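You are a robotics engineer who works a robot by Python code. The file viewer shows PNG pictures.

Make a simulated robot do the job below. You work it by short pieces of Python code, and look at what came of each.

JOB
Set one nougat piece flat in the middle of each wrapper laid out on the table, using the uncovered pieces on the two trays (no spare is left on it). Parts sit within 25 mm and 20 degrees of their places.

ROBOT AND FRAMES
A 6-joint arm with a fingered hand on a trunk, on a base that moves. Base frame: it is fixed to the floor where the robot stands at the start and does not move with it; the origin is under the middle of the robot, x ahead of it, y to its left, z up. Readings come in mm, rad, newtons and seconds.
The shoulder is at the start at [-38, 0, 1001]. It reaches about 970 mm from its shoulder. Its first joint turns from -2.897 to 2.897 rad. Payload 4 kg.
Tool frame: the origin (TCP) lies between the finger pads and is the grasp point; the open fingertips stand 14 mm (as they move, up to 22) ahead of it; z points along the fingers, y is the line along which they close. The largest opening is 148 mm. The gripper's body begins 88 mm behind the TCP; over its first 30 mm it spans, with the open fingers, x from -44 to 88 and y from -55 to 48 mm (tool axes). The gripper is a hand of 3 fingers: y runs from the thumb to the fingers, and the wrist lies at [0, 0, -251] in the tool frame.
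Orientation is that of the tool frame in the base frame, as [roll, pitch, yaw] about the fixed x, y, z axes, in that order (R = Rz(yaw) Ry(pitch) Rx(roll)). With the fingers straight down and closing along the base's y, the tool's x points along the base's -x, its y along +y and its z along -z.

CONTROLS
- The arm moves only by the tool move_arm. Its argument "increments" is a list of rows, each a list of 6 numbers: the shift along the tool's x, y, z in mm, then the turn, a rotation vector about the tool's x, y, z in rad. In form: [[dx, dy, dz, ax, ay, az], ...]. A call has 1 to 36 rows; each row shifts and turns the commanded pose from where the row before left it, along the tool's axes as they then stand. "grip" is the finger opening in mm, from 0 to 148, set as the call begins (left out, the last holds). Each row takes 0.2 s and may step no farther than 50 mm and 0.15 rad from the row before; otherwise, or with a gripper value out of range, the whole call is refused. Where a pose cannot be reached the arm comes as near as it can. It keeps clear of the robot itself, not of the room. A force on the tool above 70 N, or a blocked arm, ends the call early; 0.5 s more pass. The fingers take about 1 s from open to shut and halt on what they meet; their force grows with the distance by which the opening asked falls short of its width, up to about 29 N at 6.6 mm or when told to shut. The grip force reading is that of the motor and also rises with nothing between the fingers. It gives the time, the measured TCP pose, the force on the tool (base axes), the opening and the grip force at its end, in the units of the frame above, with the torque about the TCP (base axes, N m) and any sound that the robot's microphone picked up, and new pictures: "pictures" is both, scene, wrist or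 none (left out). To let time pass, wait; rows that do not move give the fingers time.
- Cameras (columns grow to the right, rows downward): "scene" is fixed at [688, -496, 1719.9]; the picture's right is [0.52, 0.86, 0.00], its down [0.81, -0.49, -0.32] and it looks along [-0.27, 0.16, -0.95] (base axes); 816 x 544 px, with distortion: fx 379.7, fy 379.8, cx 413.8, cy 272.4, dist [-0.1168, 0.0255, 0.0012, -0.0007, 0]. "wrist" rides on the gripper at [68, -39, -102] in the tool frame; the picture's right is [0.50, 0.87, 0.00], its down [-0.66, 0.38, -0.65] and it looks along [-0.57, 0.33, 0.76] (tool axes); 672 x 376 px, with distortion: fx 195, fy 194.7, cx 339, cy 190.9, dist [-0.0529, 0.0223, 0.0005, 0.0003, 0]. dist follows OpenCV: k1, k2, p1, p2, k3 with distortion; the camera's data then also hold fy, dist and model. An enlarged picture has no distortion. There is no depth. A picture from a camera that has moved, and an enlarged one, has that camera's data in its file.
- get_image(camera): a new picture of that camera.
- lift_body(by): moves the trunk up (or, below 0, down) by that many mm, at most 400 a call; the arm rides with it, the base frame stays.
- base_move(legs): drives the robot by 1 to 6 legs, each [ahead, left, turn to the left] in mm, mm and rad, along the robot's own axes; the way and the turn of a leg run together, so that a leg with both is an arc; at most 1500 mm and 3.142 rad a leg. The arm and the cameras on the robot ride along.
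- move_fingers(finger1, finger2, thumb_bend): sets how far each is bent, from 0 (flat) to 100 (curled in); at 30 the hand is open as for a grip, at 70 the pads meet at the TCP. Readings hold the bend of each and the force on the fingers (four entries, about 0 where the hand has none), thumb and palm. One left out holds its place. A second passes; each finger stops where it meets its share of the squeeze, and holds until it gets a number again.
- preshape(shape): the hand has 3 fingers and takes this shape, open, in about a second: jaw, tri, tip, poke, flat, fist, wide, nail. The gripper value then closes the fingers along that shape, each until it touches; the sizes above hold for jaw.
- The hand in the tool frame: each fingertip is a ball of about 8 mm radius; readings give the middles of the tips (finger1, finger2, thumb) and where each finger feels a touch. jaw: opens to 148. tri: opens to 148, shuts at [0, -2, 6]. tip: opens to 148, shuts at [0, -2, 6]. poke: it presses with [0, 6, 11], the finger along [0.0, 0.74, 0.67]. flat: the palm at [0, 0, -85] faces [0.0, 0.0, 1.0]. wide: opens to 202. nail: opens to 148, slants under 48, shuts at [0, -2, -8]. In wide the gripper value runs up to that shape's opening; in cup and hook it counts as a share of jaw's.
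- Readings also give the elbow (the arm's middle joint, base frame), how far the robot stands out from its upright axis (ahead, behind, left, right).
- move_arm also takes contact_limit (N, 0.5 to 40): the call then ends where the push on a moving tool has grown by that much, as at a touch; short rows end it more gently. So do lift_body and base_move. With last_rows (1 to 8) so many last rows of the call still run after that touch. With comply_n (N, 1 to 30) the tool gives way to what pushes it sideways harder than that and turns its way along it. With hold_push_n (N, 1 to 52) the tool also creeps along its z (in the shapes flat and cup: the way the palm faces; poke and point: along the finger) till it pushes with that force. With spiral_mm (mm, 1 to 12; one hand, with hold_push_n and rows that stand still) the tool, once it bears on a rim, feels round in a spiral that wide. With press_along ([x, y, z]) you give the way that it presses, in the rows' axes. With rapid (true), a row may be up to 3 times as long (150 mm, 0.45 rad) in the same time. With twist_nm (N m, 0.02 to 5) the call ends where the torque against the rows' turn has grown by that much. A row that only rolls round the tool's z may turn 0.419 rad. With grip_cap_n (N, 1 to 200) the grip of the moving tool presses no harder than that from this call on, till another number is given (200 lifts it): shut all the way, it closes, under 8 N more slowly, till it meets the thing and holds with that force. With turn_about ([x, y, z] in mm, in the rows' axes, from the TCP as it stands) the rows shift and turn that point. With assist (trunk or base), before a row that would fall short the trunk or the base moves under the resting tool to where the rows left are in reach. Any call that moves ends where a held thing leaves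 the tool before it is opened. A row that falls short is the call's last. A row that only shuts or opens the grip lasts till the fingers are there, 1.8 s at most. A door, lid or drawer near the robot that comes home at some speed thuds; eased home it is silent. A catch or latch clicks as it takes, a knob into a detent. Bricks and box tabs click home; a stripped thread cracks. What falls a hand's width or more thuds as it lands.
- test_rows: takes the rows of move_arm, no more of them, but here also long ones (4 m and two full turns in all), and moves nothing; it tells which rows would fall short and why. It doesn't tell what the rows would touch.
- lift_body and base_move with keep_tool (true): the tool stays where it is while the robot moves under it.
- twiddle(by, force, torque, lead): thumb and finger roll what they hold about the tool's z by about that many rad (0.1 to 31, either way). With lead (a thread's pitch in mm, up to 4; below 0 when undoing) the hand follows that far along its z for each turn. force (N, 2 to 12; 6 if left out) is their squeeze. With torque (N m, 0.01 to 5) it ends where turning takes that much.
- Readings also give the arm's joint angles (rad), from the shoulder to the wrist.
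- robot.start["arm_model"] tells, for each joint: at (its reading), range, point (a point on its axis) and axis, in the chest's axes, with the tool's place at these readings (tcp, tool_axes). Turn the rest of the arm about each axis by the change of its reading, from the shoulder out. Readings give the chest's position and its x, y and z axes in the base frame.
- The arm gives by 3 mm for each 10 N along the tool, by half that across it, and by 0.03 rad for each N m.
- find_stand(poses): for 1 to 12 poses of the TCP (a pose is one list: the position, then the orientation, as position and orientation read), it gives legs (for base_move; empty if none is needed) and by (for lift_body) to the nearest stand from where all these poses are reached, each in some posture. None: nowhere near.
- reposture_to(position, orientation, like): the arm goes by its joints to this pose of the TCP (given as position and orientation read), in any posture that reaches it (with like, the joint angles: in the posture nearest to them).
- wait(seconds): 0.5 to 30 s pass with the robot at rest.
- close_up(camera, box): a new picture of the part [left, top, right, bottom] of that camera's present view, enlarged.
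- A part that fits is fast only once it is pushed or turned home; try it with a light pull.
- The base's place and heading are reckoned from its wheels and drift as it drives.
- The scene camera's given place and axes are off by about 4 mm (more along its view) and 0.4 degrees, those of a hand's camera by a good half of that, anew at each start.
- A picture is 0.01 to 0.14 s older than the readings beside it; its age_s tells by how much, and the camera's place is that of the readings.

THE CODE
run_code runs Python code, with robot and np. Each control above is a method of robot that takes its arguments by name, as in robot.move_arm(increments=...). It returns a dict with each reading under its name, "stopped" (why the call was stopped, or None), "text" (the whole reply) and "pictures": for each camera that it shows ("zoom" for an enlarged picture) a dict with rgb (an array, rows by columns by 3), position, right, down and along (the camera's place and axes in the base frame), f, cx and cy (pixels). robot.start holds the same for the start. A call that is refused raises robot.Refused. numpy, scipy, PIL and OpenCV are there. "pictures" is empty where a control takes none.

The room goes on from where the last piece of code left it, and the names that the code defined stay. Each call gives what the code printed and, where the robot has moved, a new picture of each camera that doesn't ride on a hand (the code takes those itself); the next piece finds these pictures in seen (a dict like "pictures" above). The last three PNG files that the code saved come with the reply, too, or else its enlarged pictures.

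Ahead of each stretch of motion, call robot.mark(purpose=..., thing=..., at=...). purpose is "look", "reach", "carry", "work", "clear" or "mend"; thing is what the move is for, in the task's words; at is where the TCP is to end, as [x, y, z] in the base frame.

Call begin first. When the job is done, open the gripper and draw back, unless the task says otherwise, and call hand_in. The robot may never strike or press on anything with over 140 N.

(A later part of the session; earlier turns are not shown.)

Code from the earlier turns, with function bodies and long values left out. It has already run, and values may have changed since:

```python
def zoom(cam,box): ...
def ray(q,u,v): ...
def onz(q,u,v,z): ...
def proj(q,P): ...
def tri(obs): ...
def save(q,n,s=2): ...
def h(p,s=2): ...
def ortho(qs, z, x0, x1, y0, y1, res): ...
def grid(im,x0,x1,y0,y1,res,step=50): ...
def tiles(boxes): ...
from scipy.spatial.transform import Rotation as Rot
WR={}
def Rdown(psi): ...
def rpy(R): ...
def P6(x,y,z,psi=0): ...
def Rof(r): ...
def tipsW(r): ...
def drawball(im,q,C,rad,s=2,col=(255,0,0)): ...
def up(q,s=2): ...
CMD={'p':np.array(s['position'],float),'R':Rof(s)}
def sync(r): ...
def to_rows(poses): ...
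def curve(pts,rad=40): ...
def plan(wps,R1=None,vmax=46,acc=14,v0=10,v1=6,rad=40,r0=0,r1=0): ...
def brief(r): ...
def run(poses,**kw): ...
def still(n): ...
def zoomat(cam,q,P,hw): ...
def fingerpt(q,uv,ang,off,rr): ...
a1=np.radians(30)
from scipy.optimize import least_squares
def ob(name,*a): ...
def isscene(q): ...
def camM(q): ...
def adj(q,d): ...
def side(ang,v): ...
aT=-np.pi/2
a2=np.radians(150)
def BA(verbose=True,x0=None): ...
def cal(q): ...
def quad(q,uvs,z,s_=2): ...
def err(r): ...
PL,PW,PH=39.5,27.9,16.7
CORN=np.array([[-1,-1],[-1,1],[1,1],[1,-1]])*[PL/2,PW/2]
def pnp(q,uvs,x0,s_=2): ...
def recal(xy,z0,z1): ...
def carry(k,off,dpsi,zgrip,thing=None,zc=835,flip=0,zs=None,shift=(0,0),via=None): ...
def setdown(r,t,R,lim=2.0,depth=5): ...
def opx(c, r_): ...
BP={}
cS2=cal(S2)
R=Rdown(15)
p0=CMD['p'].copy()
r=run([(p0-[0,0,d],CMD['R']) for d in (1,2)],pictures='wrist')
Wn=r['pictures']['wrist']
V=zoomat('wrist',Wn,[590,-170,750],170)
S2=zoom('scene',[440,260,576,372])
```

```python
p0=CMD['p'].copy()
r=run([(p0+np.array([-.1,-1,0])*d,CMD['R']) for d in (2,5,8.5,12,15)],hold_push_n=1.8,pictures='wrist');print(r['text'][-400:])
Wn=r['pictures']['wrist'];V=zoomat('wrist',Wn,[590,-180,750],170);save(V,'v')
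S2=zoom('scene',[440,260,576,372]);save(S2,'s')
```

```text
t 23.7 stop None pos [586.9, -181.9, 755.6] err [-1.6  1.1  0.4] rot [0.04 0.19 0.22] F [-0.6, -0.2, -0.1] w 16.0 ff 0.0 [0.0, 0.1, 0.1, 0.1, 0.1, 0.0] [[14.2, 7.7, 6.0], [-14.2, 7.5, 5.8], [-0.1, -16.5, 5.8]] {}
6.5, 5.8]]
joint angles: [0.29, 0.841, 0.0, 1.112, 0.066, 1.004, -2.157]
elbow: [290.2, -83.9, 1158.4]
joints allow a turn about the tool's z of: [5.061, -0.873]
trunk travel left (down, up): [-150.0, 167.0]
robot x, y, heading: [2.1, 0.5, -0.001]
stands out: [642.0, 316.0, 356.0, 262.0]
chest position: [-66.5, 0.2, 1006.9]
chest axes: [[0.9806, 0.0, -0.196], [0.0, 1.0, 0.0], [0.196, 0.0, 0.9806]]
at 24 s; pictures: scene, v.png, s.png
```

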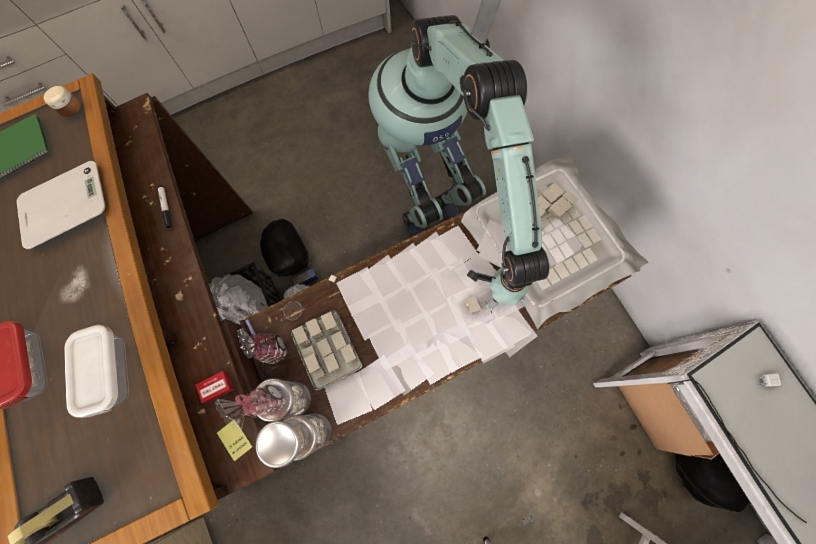

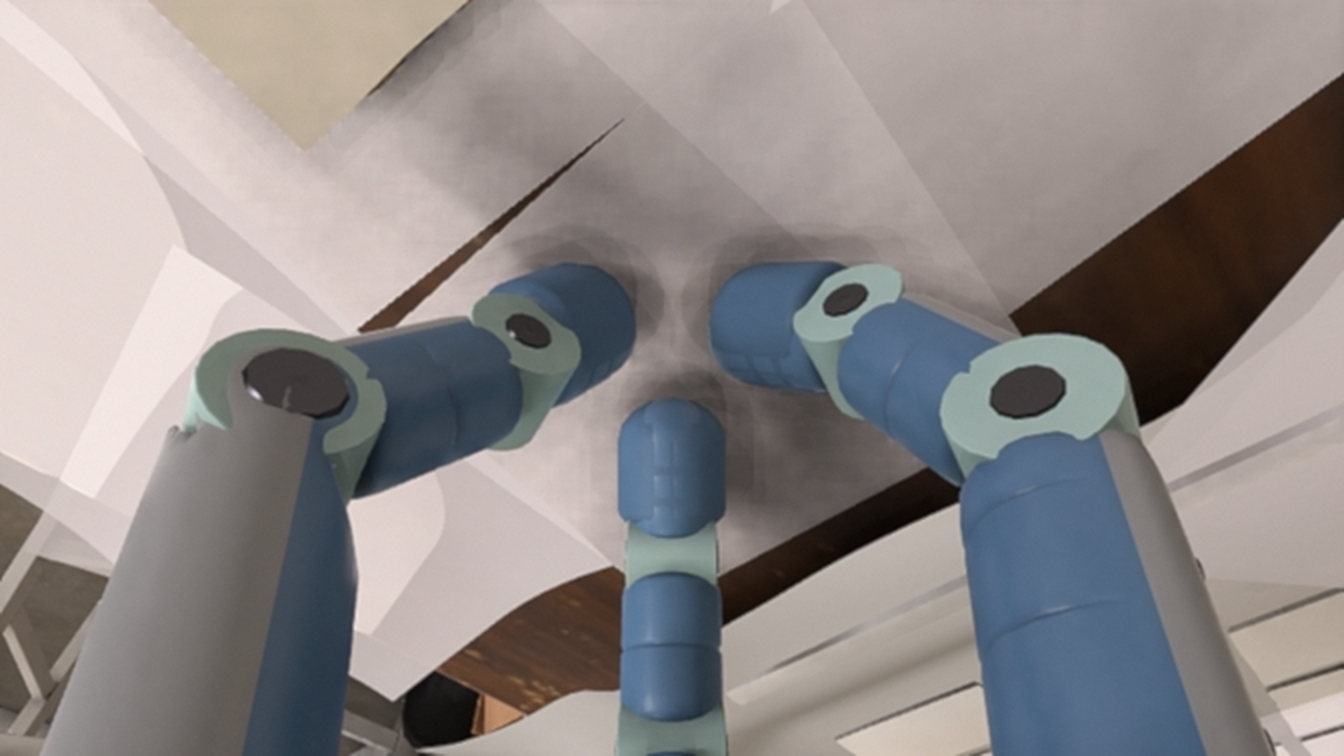

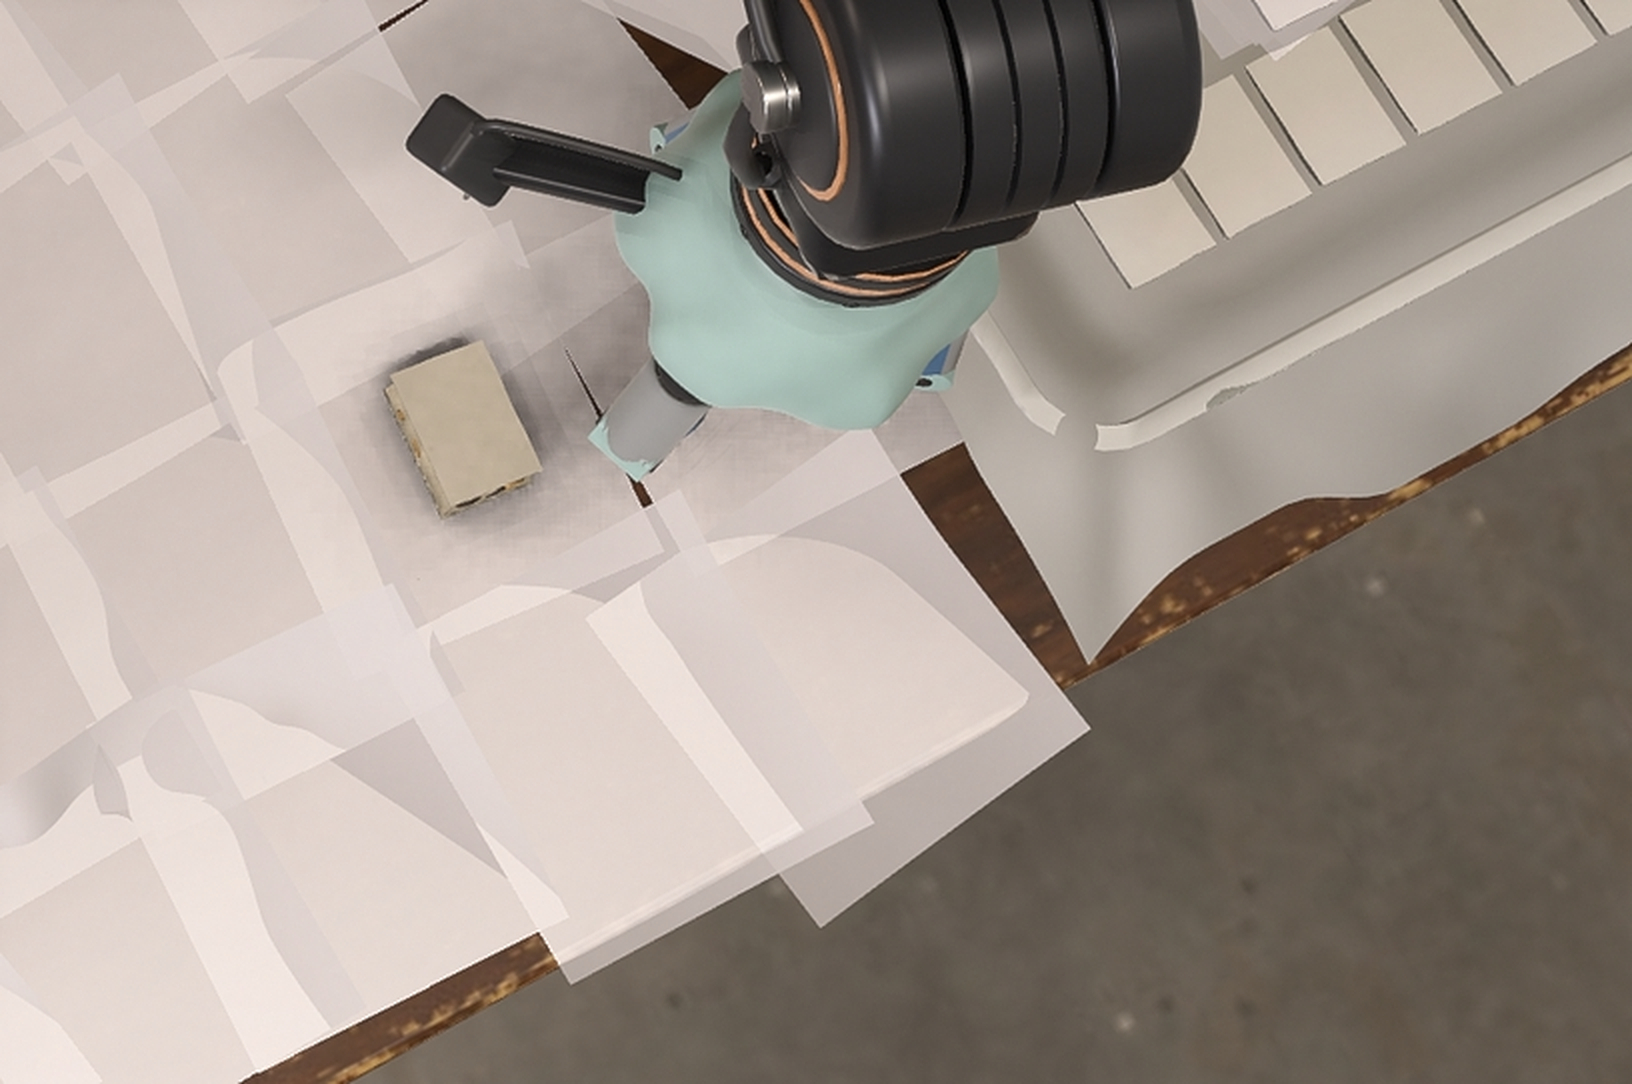

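```python
p0=CMD['p'].copy()
r=run([(p0+np.array([-.05,-1,0])*d,CMD['R']) for d in (2.5,6,10,14,17)],hold_push_n=1.8,pictures='wrist')
sync(r)
S2=zoom('scene',[440,260,576,372]);save(S2,'s')
p0=CMD['p'].copy()
robot.mark(purpose='clear',thing='wrapper that slid',at=[float(p0[0]),float(p0[1]),790.])
r=run(plan([p0+[0,0,35]],v0=5,v1=15))
def pinch_pose(c,psi,zt,dy=0,dx=0,yt=15.5):
    R=Rdown(psi);t=np.array([c[0],c[1],0.])-R@np.array([dx,yt+dy,0]);t[2]=zt;return t,R
t,R=pinch_pose(BP['B2'][0],20.4,785.5)
robot.mark(purpose='reach',thing='nougat piece on the big tray',at=[float(v) for v in t])
r=run(plan([np.r_[p0[:2],835],np.r_[t[:2],840],t+[0,0,20]],R,rad=40,v0=15,r0=10,r1=15),grip=68,pictures='wrist')
Wn=r['pictures']['wrist'];V=zoomat('wrist',Wn,BP['B2'][0],100);save(V,'v')
S2b=zoom('scene',[440,260,576,372]);save(S2b,'s2')
```

```text
t 25.1 stop None pos [587.4, -199.2, 755.0] err [-0.2  0.8 -0.2] rot [0.04 0.19 0.27] F [0.0, 0.9, 3.4] w 16.1 ff 0.0 [0.0, 0.0, 0.0, 0.0, 0.2, 0.0] [[14.2, 7.7, 6.0], [-14.2, 7.5, 5.8], [-0.1, -16.5, 5.8]] {}
t 26.1 stop None pos [587.4, -199.2, 791.3] err [0.  0.  1.3] rot [-0.12 -0.03  0.  ] F [-0.4, -0.8, -0.3] w 16.0 ff 0.0 [0.1, 0.0, 0.0, 0.1, 0.0, 0.0] [[14.2, 7.7, 6.0], [-14.2, 7.5, 5.8], [-0.1, -16.5, 5.8]] {}
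t 28.3 stop None pos [462.7, 5.7, 804.9] err [ 1.1  1.4 -0.6] rot [-0.03 -0.01 -0.08] F [-0.9, -0.6, 0.9] w 67.3 ff 0.0 [0.0, 0.0, 0.0, 0.1, 0.0, 0.0] [[36.0, 20.7, 6.5], [-37.1, 21.8, 5.6], [-0.1, -41.5, 6.1]] {}
at 28 s; pictures: scene, s.png, v.png, s2.png
```

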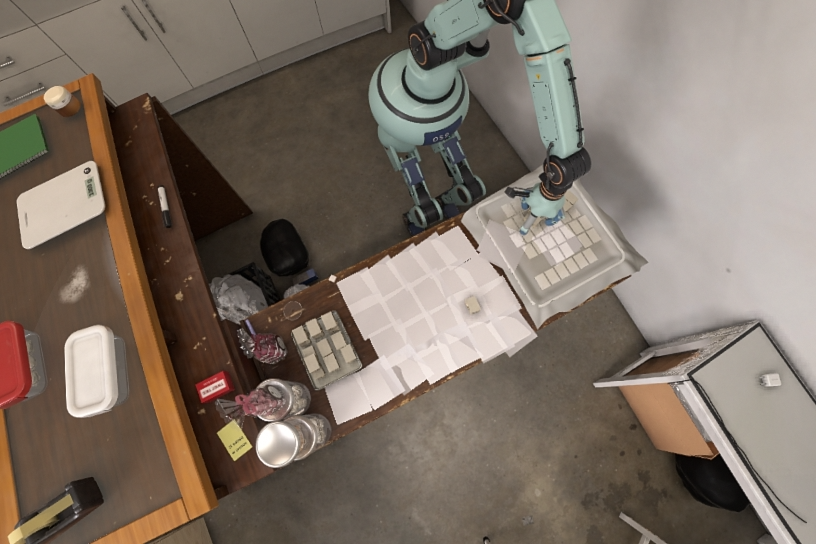

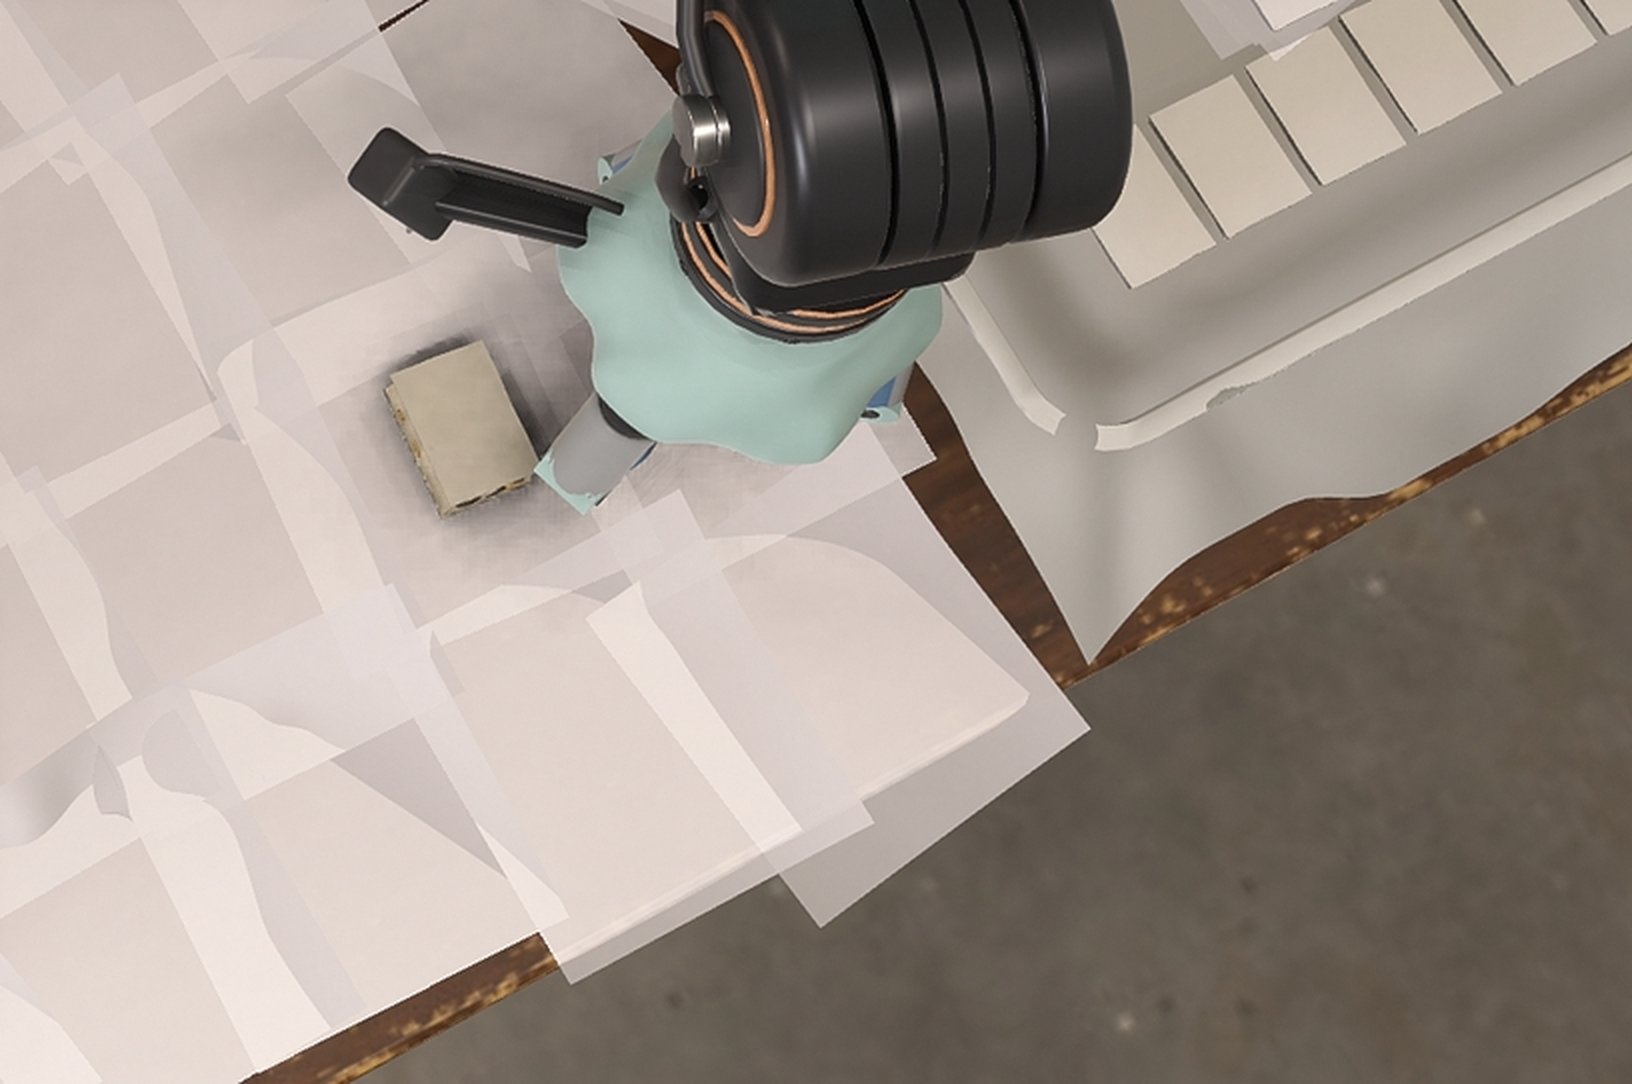

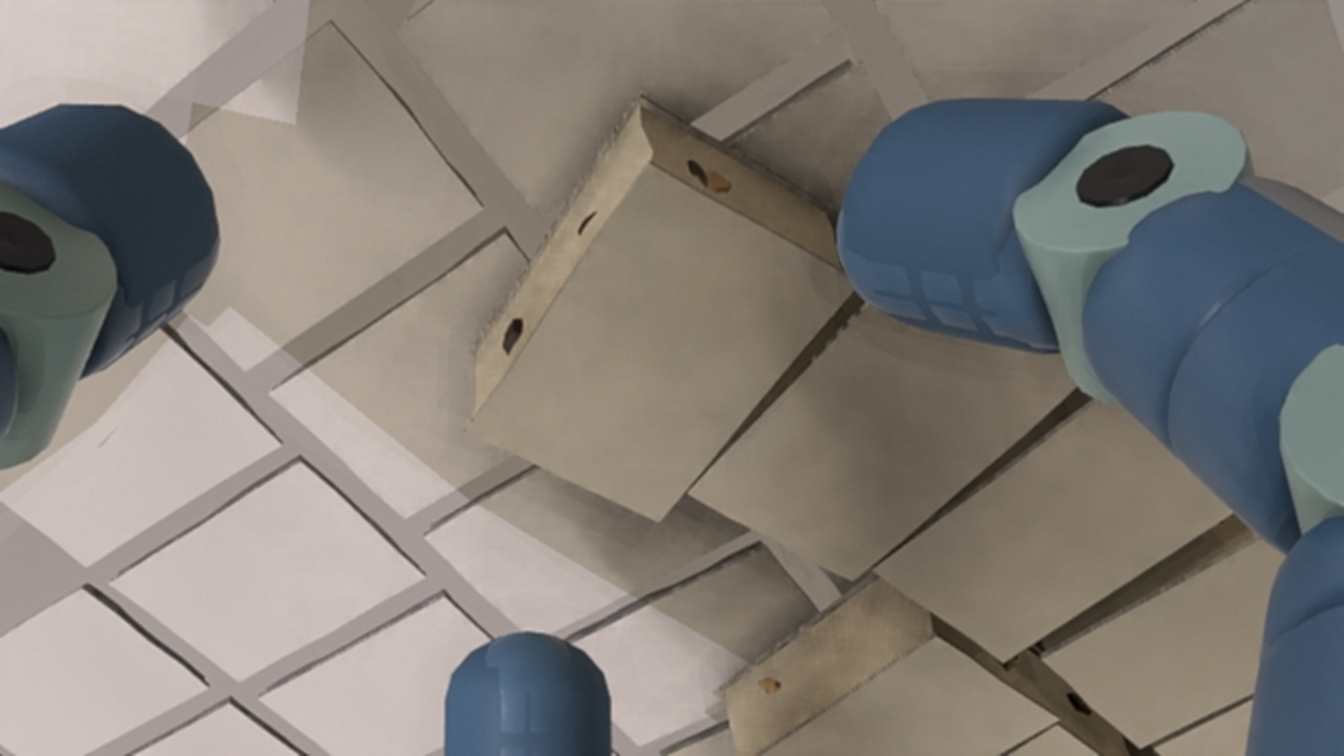

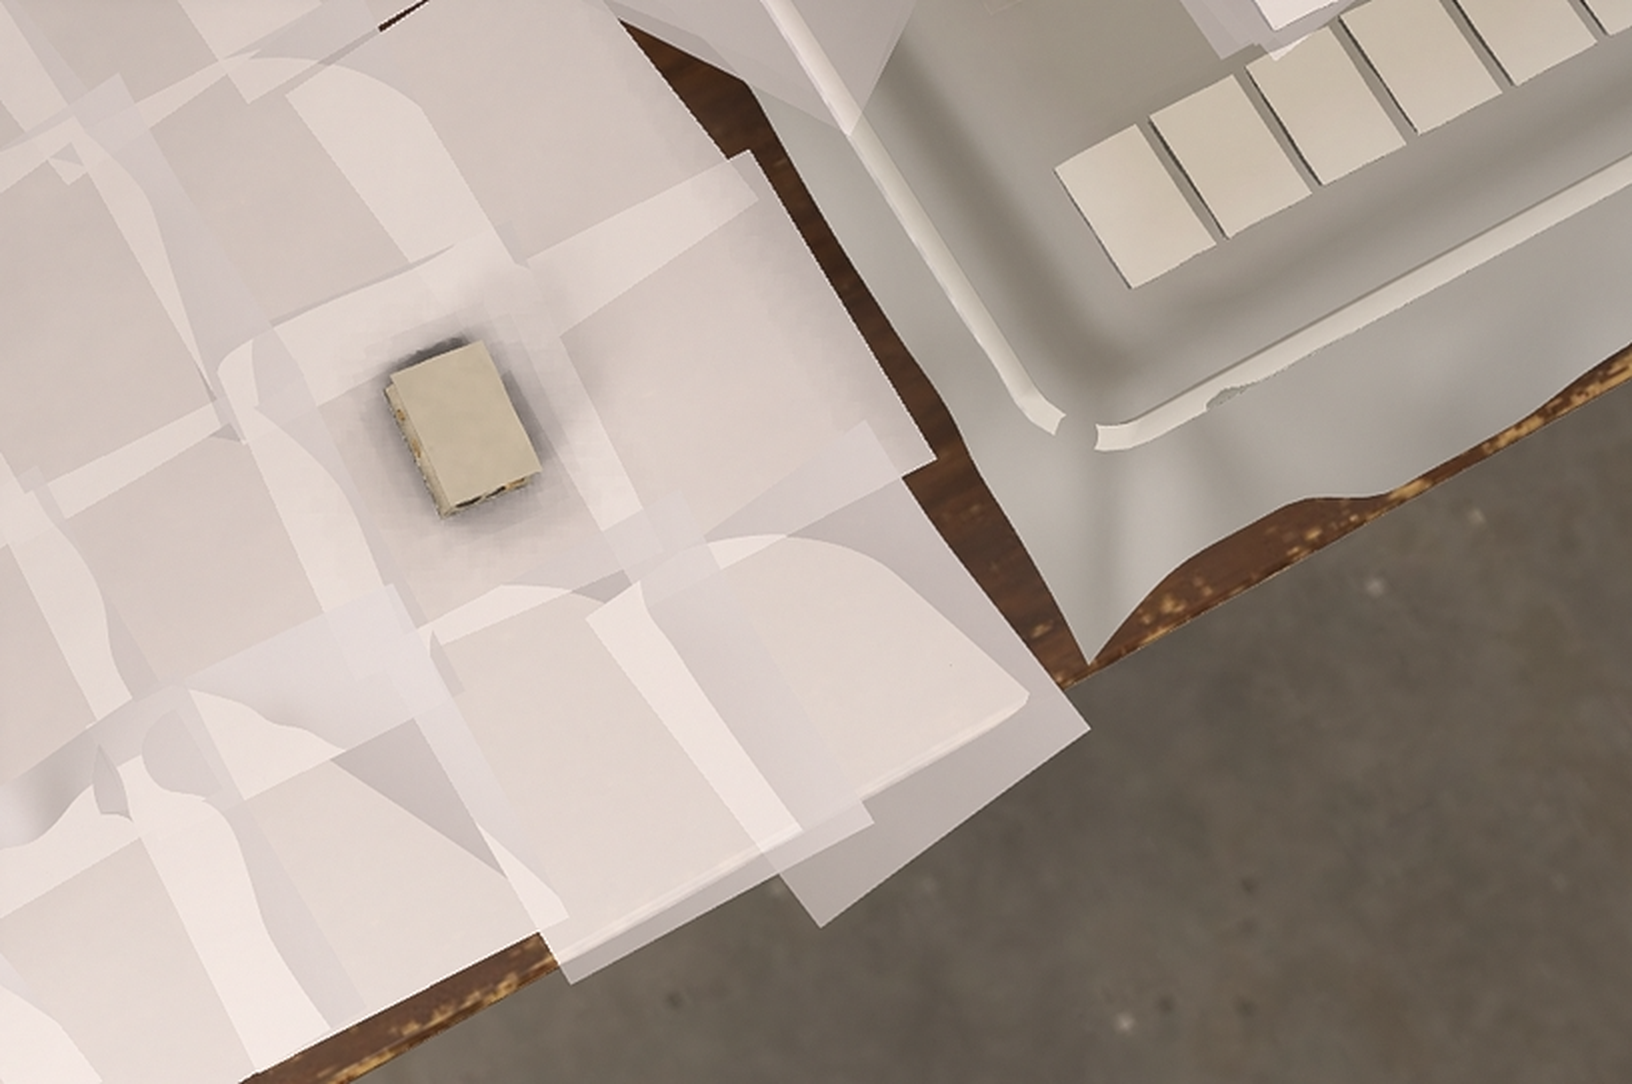

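```python
cS2=cal(S2b)
q4=np.array([onz(cS2,*h(uv),748)[:2] for uv in ((749,150),(935,459))]);print(q4.round(1),WR['35'][2][1:3].round(1))
WR['35']=(WR['35'][0]+[0,6],-4.5,WR['35'][2]+[0,6])
ZB_=783.5
def fitxy(q,uvs,z,x0,s_=2):
    c=cal(q);idx=[i for i,u in enumerate(uvs) if u is not None]
    P=np.array([onz(c,*h(uvs[i],s_),z)[:2] for i in idx])
    def f(x):
        a=np.radians(x[2]);M=np.array([[np.cos(a),-np.sin(a)],[np.sin(a),np.cos(a)]]);return (x[:2]+CORN[idx]@M.T-P).ravel()
    so=least_squares(f,x0);return so.x.round(1),abs(so.fun).max().round(1)
x,e=fitxy(V,[(650,160),None,(658,522),(467,430)],ZB_,[456,19,20]);print(x,e)
def descend(t,R,r,k=0.8,**kw):
    e=err(r)*k;tg=t-e;p0=CMD['p']
    return run(plan([np.r_[tg[:2],p0[2]-6],tg],R,rad=5,v0=6,v1=3,acc=4),**kw)
t,R=pinch_pose(x[:2],x[2],783.5)
r=descend(t,R,r);print(t)
r=run(still(1),grip=40,pictures='wrist');rg=r
V=zoomat('wrist',r['pictures']['wrist'],BP['B2'][0],110);save(V,'v')
```

```text
[[ 543.3 -137.2]
 [ 643.8 -144.9]] [[ 542.  -144.4]
 [ 642.8 -151.7]]
[456.5  17.3  19.7] 0.5
t 29.5 stop None pos [462.0, 2.3, 783.0] err [ 1.2  0.7 -1. ] rot [ 0.05 -0.04  0.22] F [0.1, 0.6, 1.5] w 67.3 ff 0.1 [0.0, 0.0, 0.0, 0.1, 0.0, 0.0] [[36.0, 20.7, 6.5], [-37.1, 21.8, 5.6], [-0.1, -41.5, 6.1]] {}
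[461.72497651   2.70720656 783.5       ]
t 30.8 stop None pos [462.2, 2.1, 783.1] err [ 1.4  0.5 -0.9] rot [-0.16 -0.18 -0.3 ] F [-0.7, -0.9, 0.6] w 41.3 ff 0.0 [1.2, 1.3, 0.0, 0.0, 0.0, 0.0] [[26.2, 12.2, 6.7], [-26.5, 12.5, 5.7], [0.3, -27.1, 5.0]] {'touch': [[20.3, 12.9, 5.9], [-20.4, 13.1, 6.6], None]}
at 31 s; pictures: scene, v.png
```

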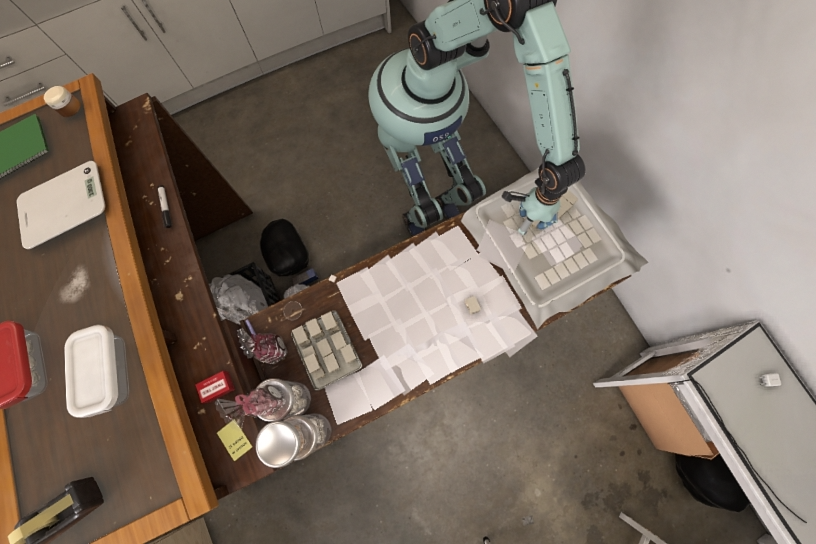

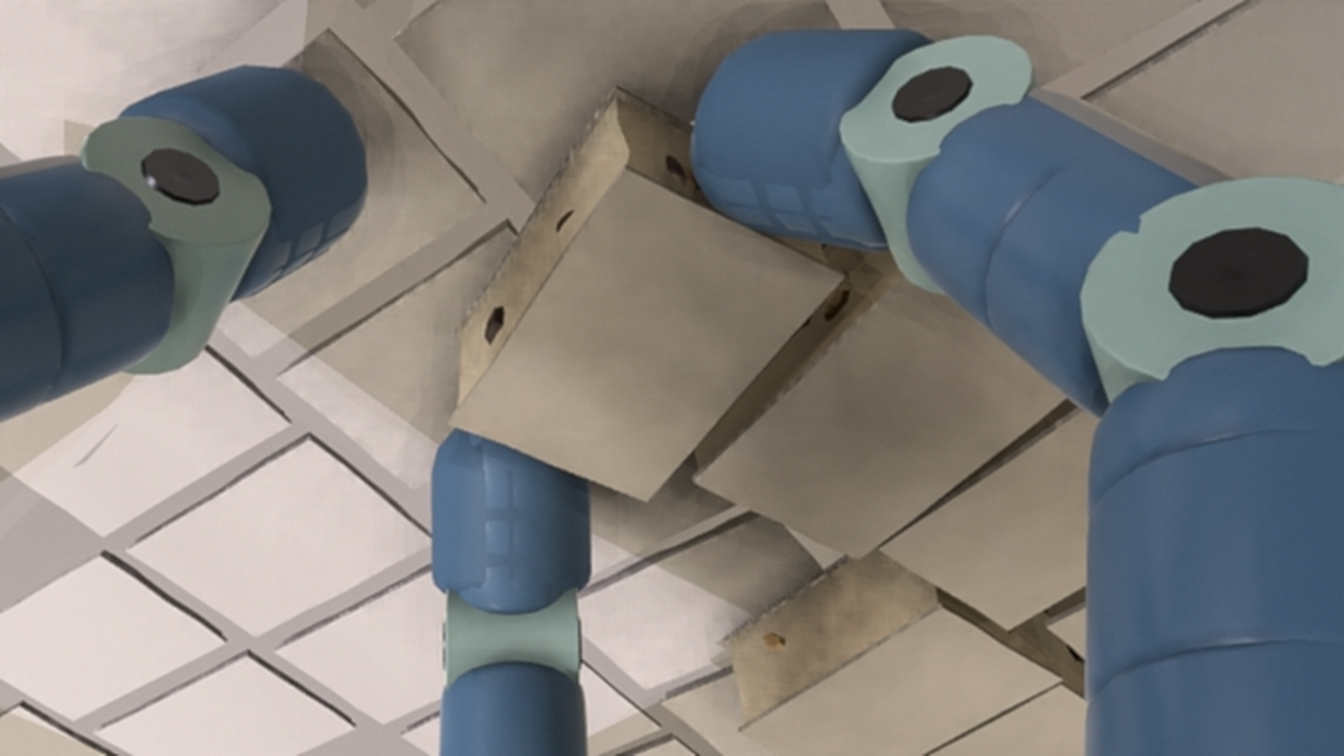

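```python
def carry(k,off,dpsi,zrel,zc=835,flip=0,shift=(0,0),via=None,**kw):
    c,a,_=WR[k];R=Rdown(a-dpsi+flip)
    t=np.r_[c+np.array(shift),0]-R@np.array([off[0],off[1],0]);t[2]=zrel
    robot.mark(purpose='carry',thing='nougat piece to its wrapper',at=[float(v) for v in t])
    p0=CMD['p'];up_=np.r_[p0[:2],zc];dn=np.r_[t[:2],zc-10]
    ps=plan([up_]+(via or [])+[dn,t+[0,0,1.5]],R,rad=35,r0=22,r1=22,v0=6,v1=3,acc=10)
    r=run(ps,pictures='wrist',**kw);print('aim',t.round(1));return r,t,R
def settle(r,t,R,lo=-1.2,hi=2.2):
    d=r['position'][2]-t[2]
    if d>hi or d<lo: r=run([(CMD['p']-[0,0,d-.5],R)],pictures='wrist')
    return r
def release(r,w=68):
    robot.mark(purpose='clear',thing='nougat piece',at=[float(v) for v in CMD['p']])
    return run(still(1),grip=w,pictures='wrist')
r,t,R=carry('25',(0,19),0,763.5,grip=36.5)
V=zoomat('wrist',r['pictures']['wrist'],np.r_[WR['25'][0],760],150);save(V,'va')
if not r['stopped'] and min(r['finger forces'][:2])>.5:
    r=settle(r,t,R);r=release(r)
    V=zoomat('wrist',r['pictures']['wrist'],np.r_[WR['25'][0],760],150);save(V,'vb')
```

```text
t 33.7 stop None pos [507.1, -213.1, 763.2] err [-1.2 -0.3 -1.8] rot [-0.03 -0.17 -0.09] F [-0.1, -0.3, 0.9] w 37.1 ff 0.1 [8.6, 8.8, 0.0, 0.1, 0.0, 0.0] [[25.5, 12.2, 6.0], [-25.9, 13.6, 6.4], [-0.2, -26.0, 6.4]] {'touch': [[19.9, 12.3, 5.4], [-20.0, 12.7, 6.9], None]}
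aim [ 508.3 -212.8  763.5]
t 34.9 stop None pos [507.1, -213.0, 763.5] err [-1.2 -0.2 -1.5] rot [-0.03 -0.29 -0.09] F [0.1, 0.4, 0.7] w 67.9 ff 0.1 [0.0, 0.0, 0.0, 0.1, 0.1, 0.0] [[35.7, 21.1, 4.5], [-36.1, 21.9, 6.9], [-0.4, -41.6, 5.5]] {}
at 35 s; pictures: scene, va.png, vb.png
```

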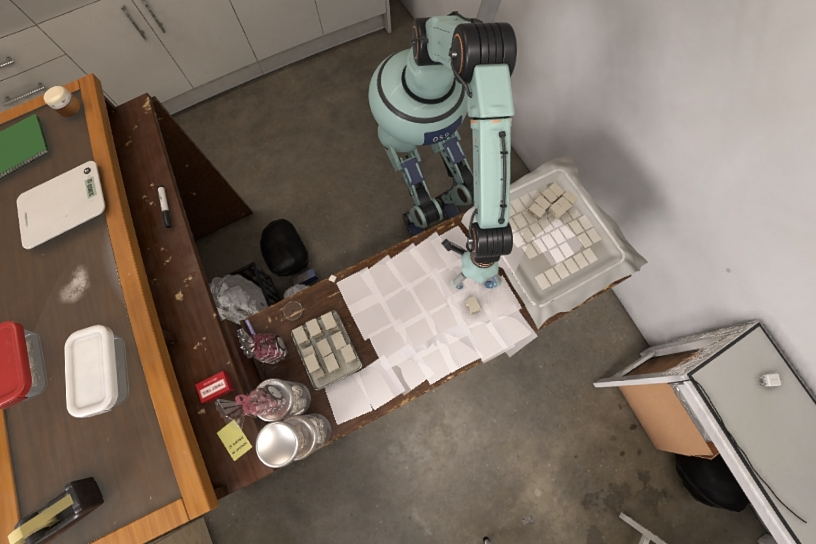

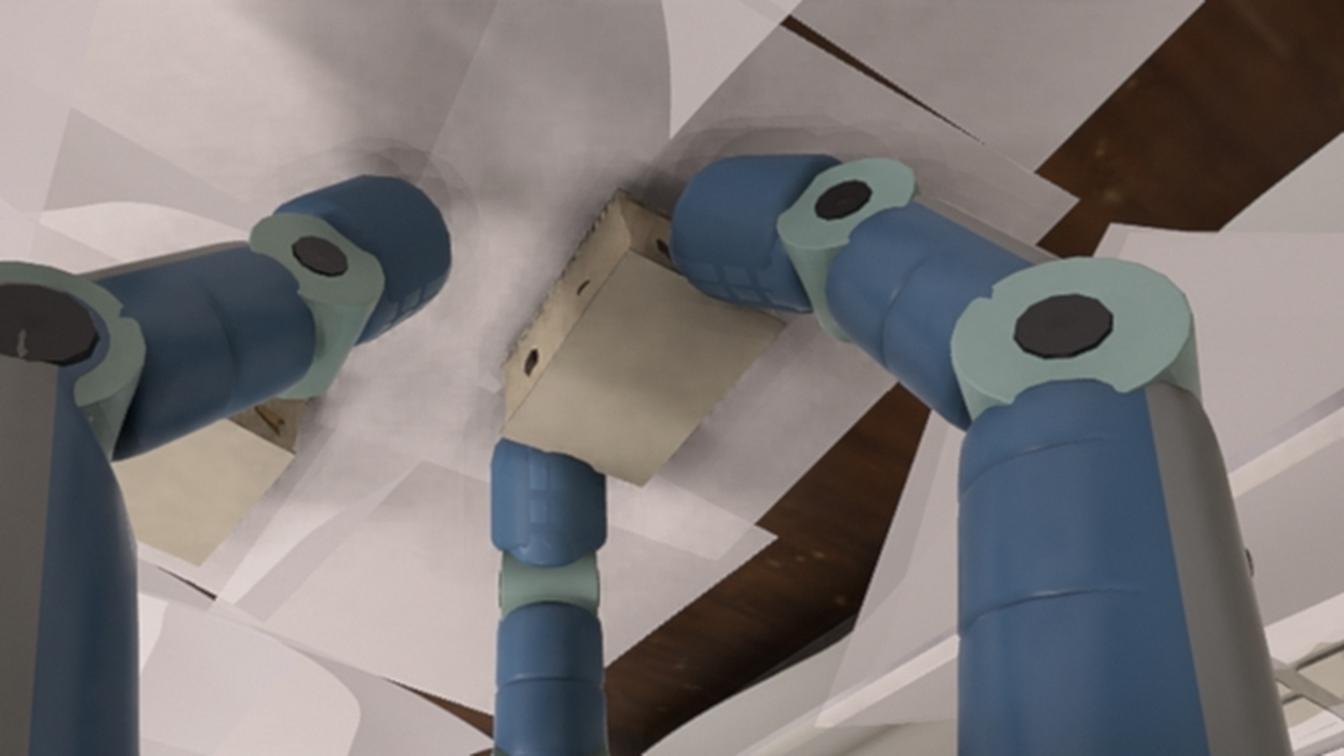

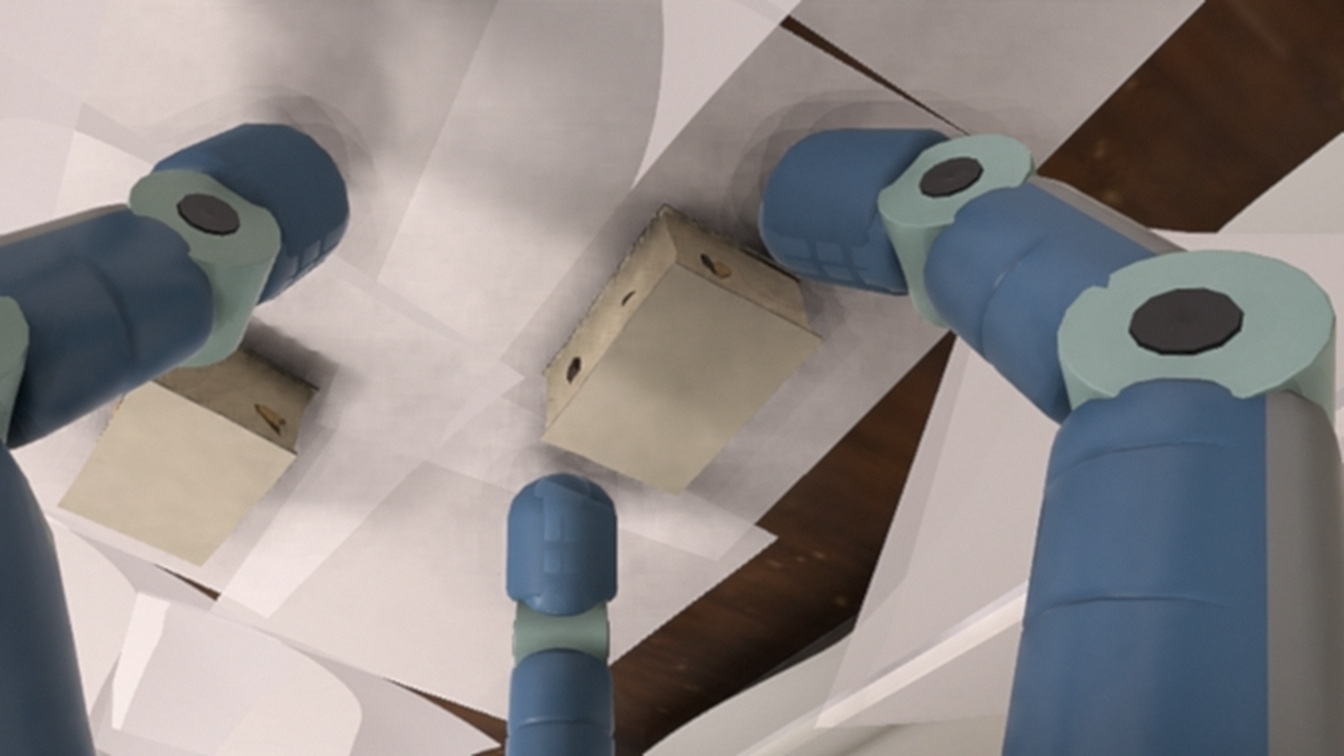

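```python
print(pnp(V,[(677,262),(823,338),(678,493),(541,440)],[508,-193,761,0,0,0]),WR['25'][:2])
DONE={'34':1,'25':1}
def reach(t,R,w,thing,zc=835,hover=0,r1=22,via=None):
    robot.mark(purpose='reach',thing=thing,at=[float(v) for v in t])
    p0=CMD['p'];ps=plan([np.r_[p0[:2],zc-5]]+(via or [])+[np.r_[t[:2],zc],t+[0,0,hover]],R,rad=35,r0=22,r1=r1,v0=7,v1=3,acc=10)
    kw={} if w is None else {'grip':w}
    r=run(ps,pictures='wrist',**kw);print('aim',t.round(1));return r
def look(r,P,n,hw=110):
    V=zoomat('wrist',r['pictures']['wrist'],P,hw);save(V,n);return V
t,R=pinch_pose([441.7,44.2],16.9,783.5)
r=reach(t,R,None,'nougat piece on the big tray',hover=.5)
V=look(r,BP['B3'][0],'va')
if not r['stopped'] and np.abs(np.array(r['position'])-t).max()<3.2:
    r=run(still(1),grip=37,pictures='wrist');rg=r;V=look(r,BP['B3'][0],'vb')
```

```text
(array([ 5.096e+02, -1.908e+02,  7.614e+02, -1.500e+00, -2.100e+00,
        2.000e-01]), np.float64(0.5)) (array([ 508.1522263 , -193.76076767]), np.float64(0.35796835181808717))
t 37.8 stop None pos [444.3, 29.8, 780.8] err [-1.9  0.4 -3.2] rot [ 0.23 -0.05 -0.19] F [0.8, 0.1, 0.4] w 68.0 ff 0.1 [0.0, 0.0, 0.0, 0.0, 0.0, 0.0] [[35.7, 21.1, 4.5], [-36.4, 20.9, 6.4], [-0.4, -41.6, 5.5]] {}
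aim [446.2  29.4 783.5]
t 39.1 stop None pos [444.4, 29.7, 780.8] err [-1.8  0.3 -3.2] rot [ 0.25 -0.11 -0.19] F [-0.4, 0.2, -0.3] w 40.3 ff 9.9 [7.5, 7.6, 0.0, 0.1, 0.0, 0.1] [[26.8, 10.0, 4.9], [-25.9, 10.0, 4.4], [0.5, -19.4, 1.7]] {'touch': [[20.7, 10.0, 5.1], [-20.4, 9.3, 4.0], None]}
at 39 s; pictures: scene, va.png, vb.png
```

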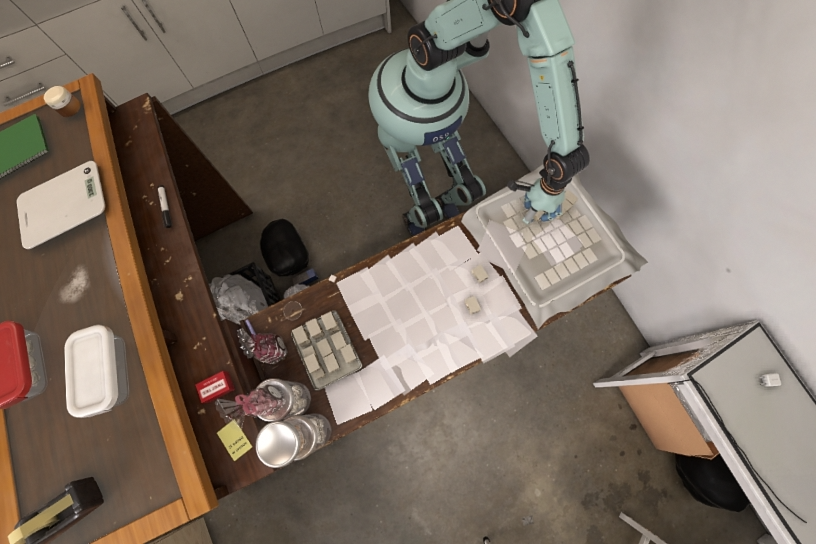

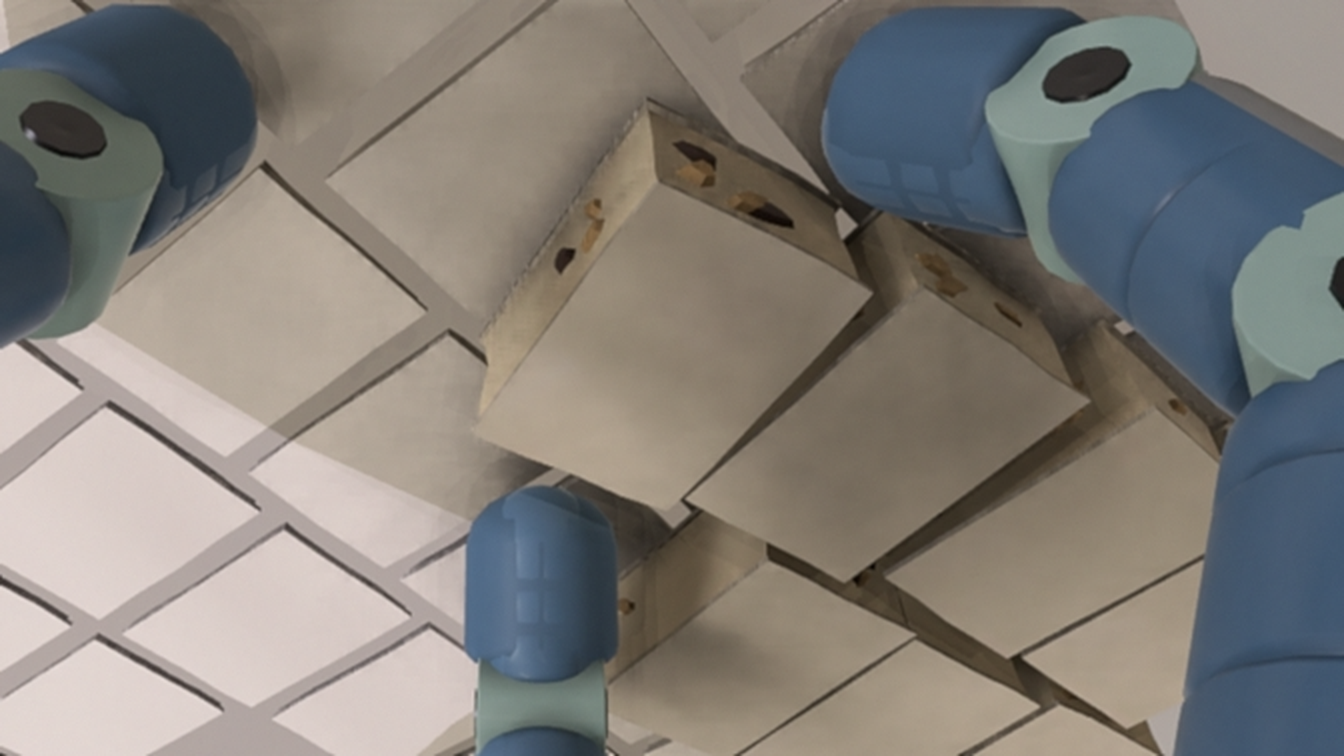

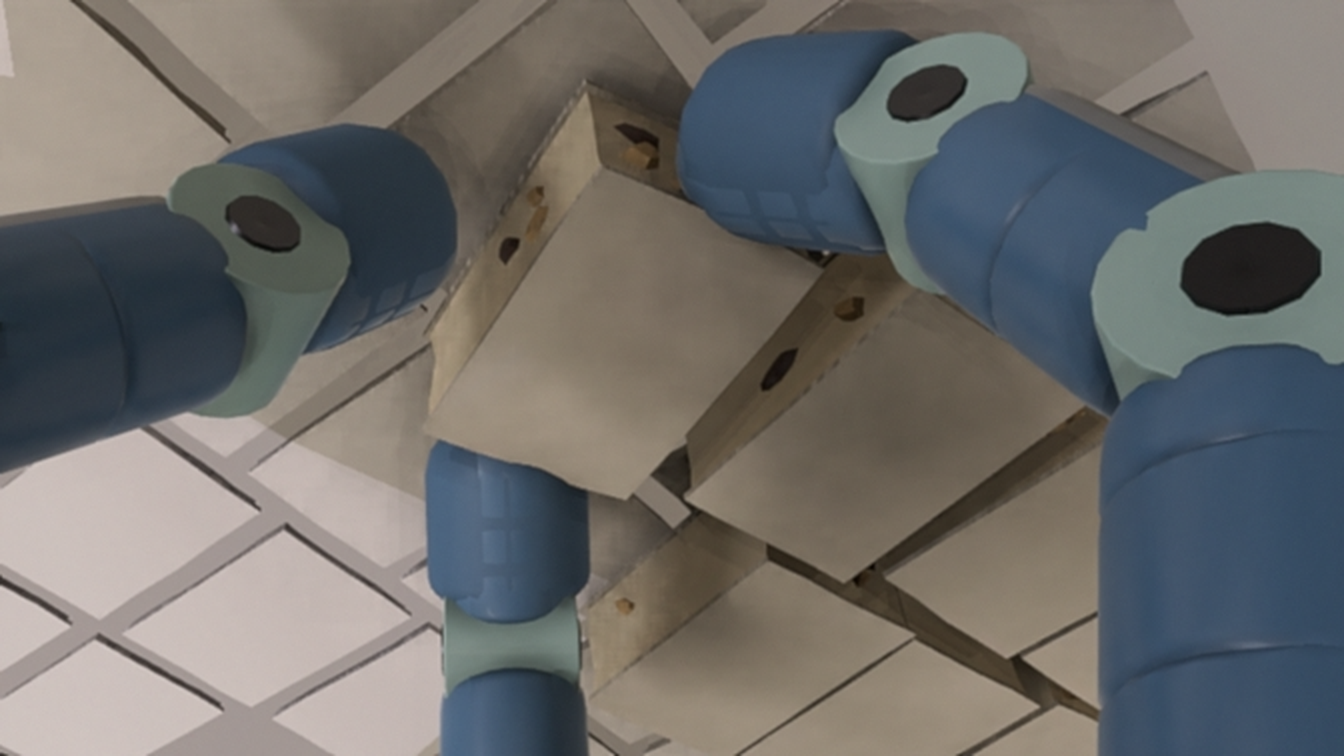

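```python
def tipz(r): return tipsW(r)[:2,2].mean()
def place(k,rg,drop,off=(0,21),dpsi=0,gap=2.3,w=68,**kw):
    zc_=tipz(rg)-drop+gap
    r,t,R=carry(k,off,dpsi,zc_+6+1.0,**kw)
    if r['stopped'] or min(r['finger forces'][:2])<.4: print('CHECK');look(r,np.r_[WR[k][0],760],'vb',150);return r
    d=tipz(r)-zc_;print('over',round(d,1))
    if d>2.2 or d<-1.6: r=run([(CMD['p']-[0,0,d-.8],R)],pictures='wrist');print('over',round(tipz(r)-zc_,1))
    r=release(r,w);DONE[k]=1
    look(r,np.r_[WR[k][0],760],'vb',150);return r
V3=V
B4m=fitxy(V3,[None,None,(849,583),(688,496)],ZB_,[431,73,11]);print('B4',B4m)
print('B7',fitxy(V3,[(769,560),(914,636),None,(590,697)],ZB_,[469,97,11]))
r=place('15',rg,22.2)

# ---- finger model and grasp search
def finger_pts(rr,ang):
    sl=np.radians(35.6-(rr-34)*.91);e=np.array([np.cos(ang),np.sin(ang),0])
    tip=rr*e+[0,0,6];dip=tip+23*(np.sin(sl)*e-[0,0,np.cos(sl)]);pip=(57.5+(rr-34)*.19)*e+[0,0,-46-(rr-34)*.08]
    a=np.linspace(0,1,6)[:,None];b=np.linspace(0,1,5)[1:,None]
    return np.vstack([tip+(dip-tip)*a,dip+(pip-dip)*b]),np.r_[np.linspace(7.5,10,6),[10.5]*4]
ANG=[a1,a2,aT]
def hand_pts(t,R,rr):
    P,Rd=zip(*[finger_pts(rr,a) for a in ANG]);return t+np.vstack(P)@R.T,np.concatenate(Rd)
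def boxd(P,b):
    x,y,a,zt=b[:4];L,W=(b[4],b[5]) if len(b)>4 else (PL+.5,PW);a=np.radians(a);D=P[:,:2]-[x,y]
    u=D@[np.cos(a),np.sin(a)];v=D@[-np.sin(a),np.cos(a)]
    q=np.c_[abs(u)-L/2,abs(v)-W/2,P[:,2]-zt]
    return np.linalg.norm(np.maximum(q,0),axis=1)+np.minimum(q.max(1),0)
def grasp_pose(b,mode,s1,s2,side_,tau,depth):
    """mode 'L': pinch the ends, 'W': pinch the long sides; s1,s2 where on the two faces; side_ +1: fingers lean to the left of the pinch axis"""
    x,y,a,zt=b[:4];a=np.radians(a);u=np.array([np.cos(a),np.sin(a),0]);v=np.array([-np.sin(a),np.cos(a),0]);c=np.array([x,y,zt-depth])
    if mode=='L': A=c-u*(PL/2+6.5)+v*s1;B=c+u*(PL/2+6.5)+v*s2
    else: A=c-v*(PW/2+6.5)+u*s1;B=c+v*(PW/2+6.5)+u*s2
    d=B-A;L=np.linalg.norm(d);psi=np.degrees(np.arctan2(d[1],d[0]))+(0 if side_>0 else -180)
    R=Rdown(psi)@Rot.from_euler('x',tau,degrees=True).as_matrix()
    rc=L/2/np.cos(np.pi/6);t=(A+B)/2-R@np.array([0,rc/2,6]);return t,R,rc,psi
def clearance(t,R,rc,r0,b,others,floor):
    m=1e9
    for rr in np.linspace(r0,rc,4):
        P,Rd=hand_pts(t,R,rr)
        for o in others: m=min(m,(boxd(P,o)-Rd).min())
        m=min(m,(P[:,2]-Rd-floor).min()+3,(boxd(P[20:],b)-Rd[20:]).min())
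    return m
t,R,rc,psi=grasp_pose((0,0,0,0),'L',0,0,1,25,5);print(hand_pts(t,R,rc)[0][[0,10,20]].round(1))
```

```text
B4 (array([431.1,  74. ,  10. ]), np.float64(0.2))
B7 (array([469.7,  97.5,  10.4]), np.float64(0.7))
t 41.9 stop None pos [407.8, -226.3, 764.1] err [ 0.9  0.7 -0.7] rot [ 0.04 -0.29 -0.28] F [0.4, 0.2, -1.3] w 39.8 ff 10.1 [7.5, 7.6, 0.0, 0.1, 0.0, 0.0] [[26.8, 10.0, 4.9], [-25.9, 10.0, 4.4], [0.5, -19.4, 1.7]] {'touch': [[20.6, 9.9, 5.1], [-20.4, 9.8, 4.6], None]}
aim [ 406.9 -227.   763.3]
over 3.2
t 42.4 stop None pos [407.7, -227.8, 761.5] err [ 0.8 -0.8 -0.9] rot [-0.03 -0.29 -0.28] F [-0.1, 0.2, -1.1] w 39.8 ff 9.2 [7.5, 7.5, 0.0, 0.1, 0.0, 0.0] [[26.8, 10.0, 4.9], [-25.9, 10.0, 4.4], [0.5, -19.4, 1.7]] {'touch': [[20.5, 9.8, 4.9], [-19.6, 9.1, 4.1], None]}
over 0.6
t 43.4 stop None pos [407.7, -227.8, 761.8] err [ 0.8 -0.8 -0.6] rot [-0.03 -0.29 -0.28] F [-0.4, -0.3, -0.9] w 67.8 ff 0.1 [0.0, 0.0, 0.2, 0.1, 0.0, 0.1] [[36.4, 21.1, 5.8], [-36.1, 20.4, 5.4], [-0.3, -42.2, 5.8]] {}
[[-26.2  -0.   -5. ]
 [ 26.2  -0.   -5. ]
 [ -0.  -41.2  14.2]]
at 43 s; pictures: scene, vb.png
```

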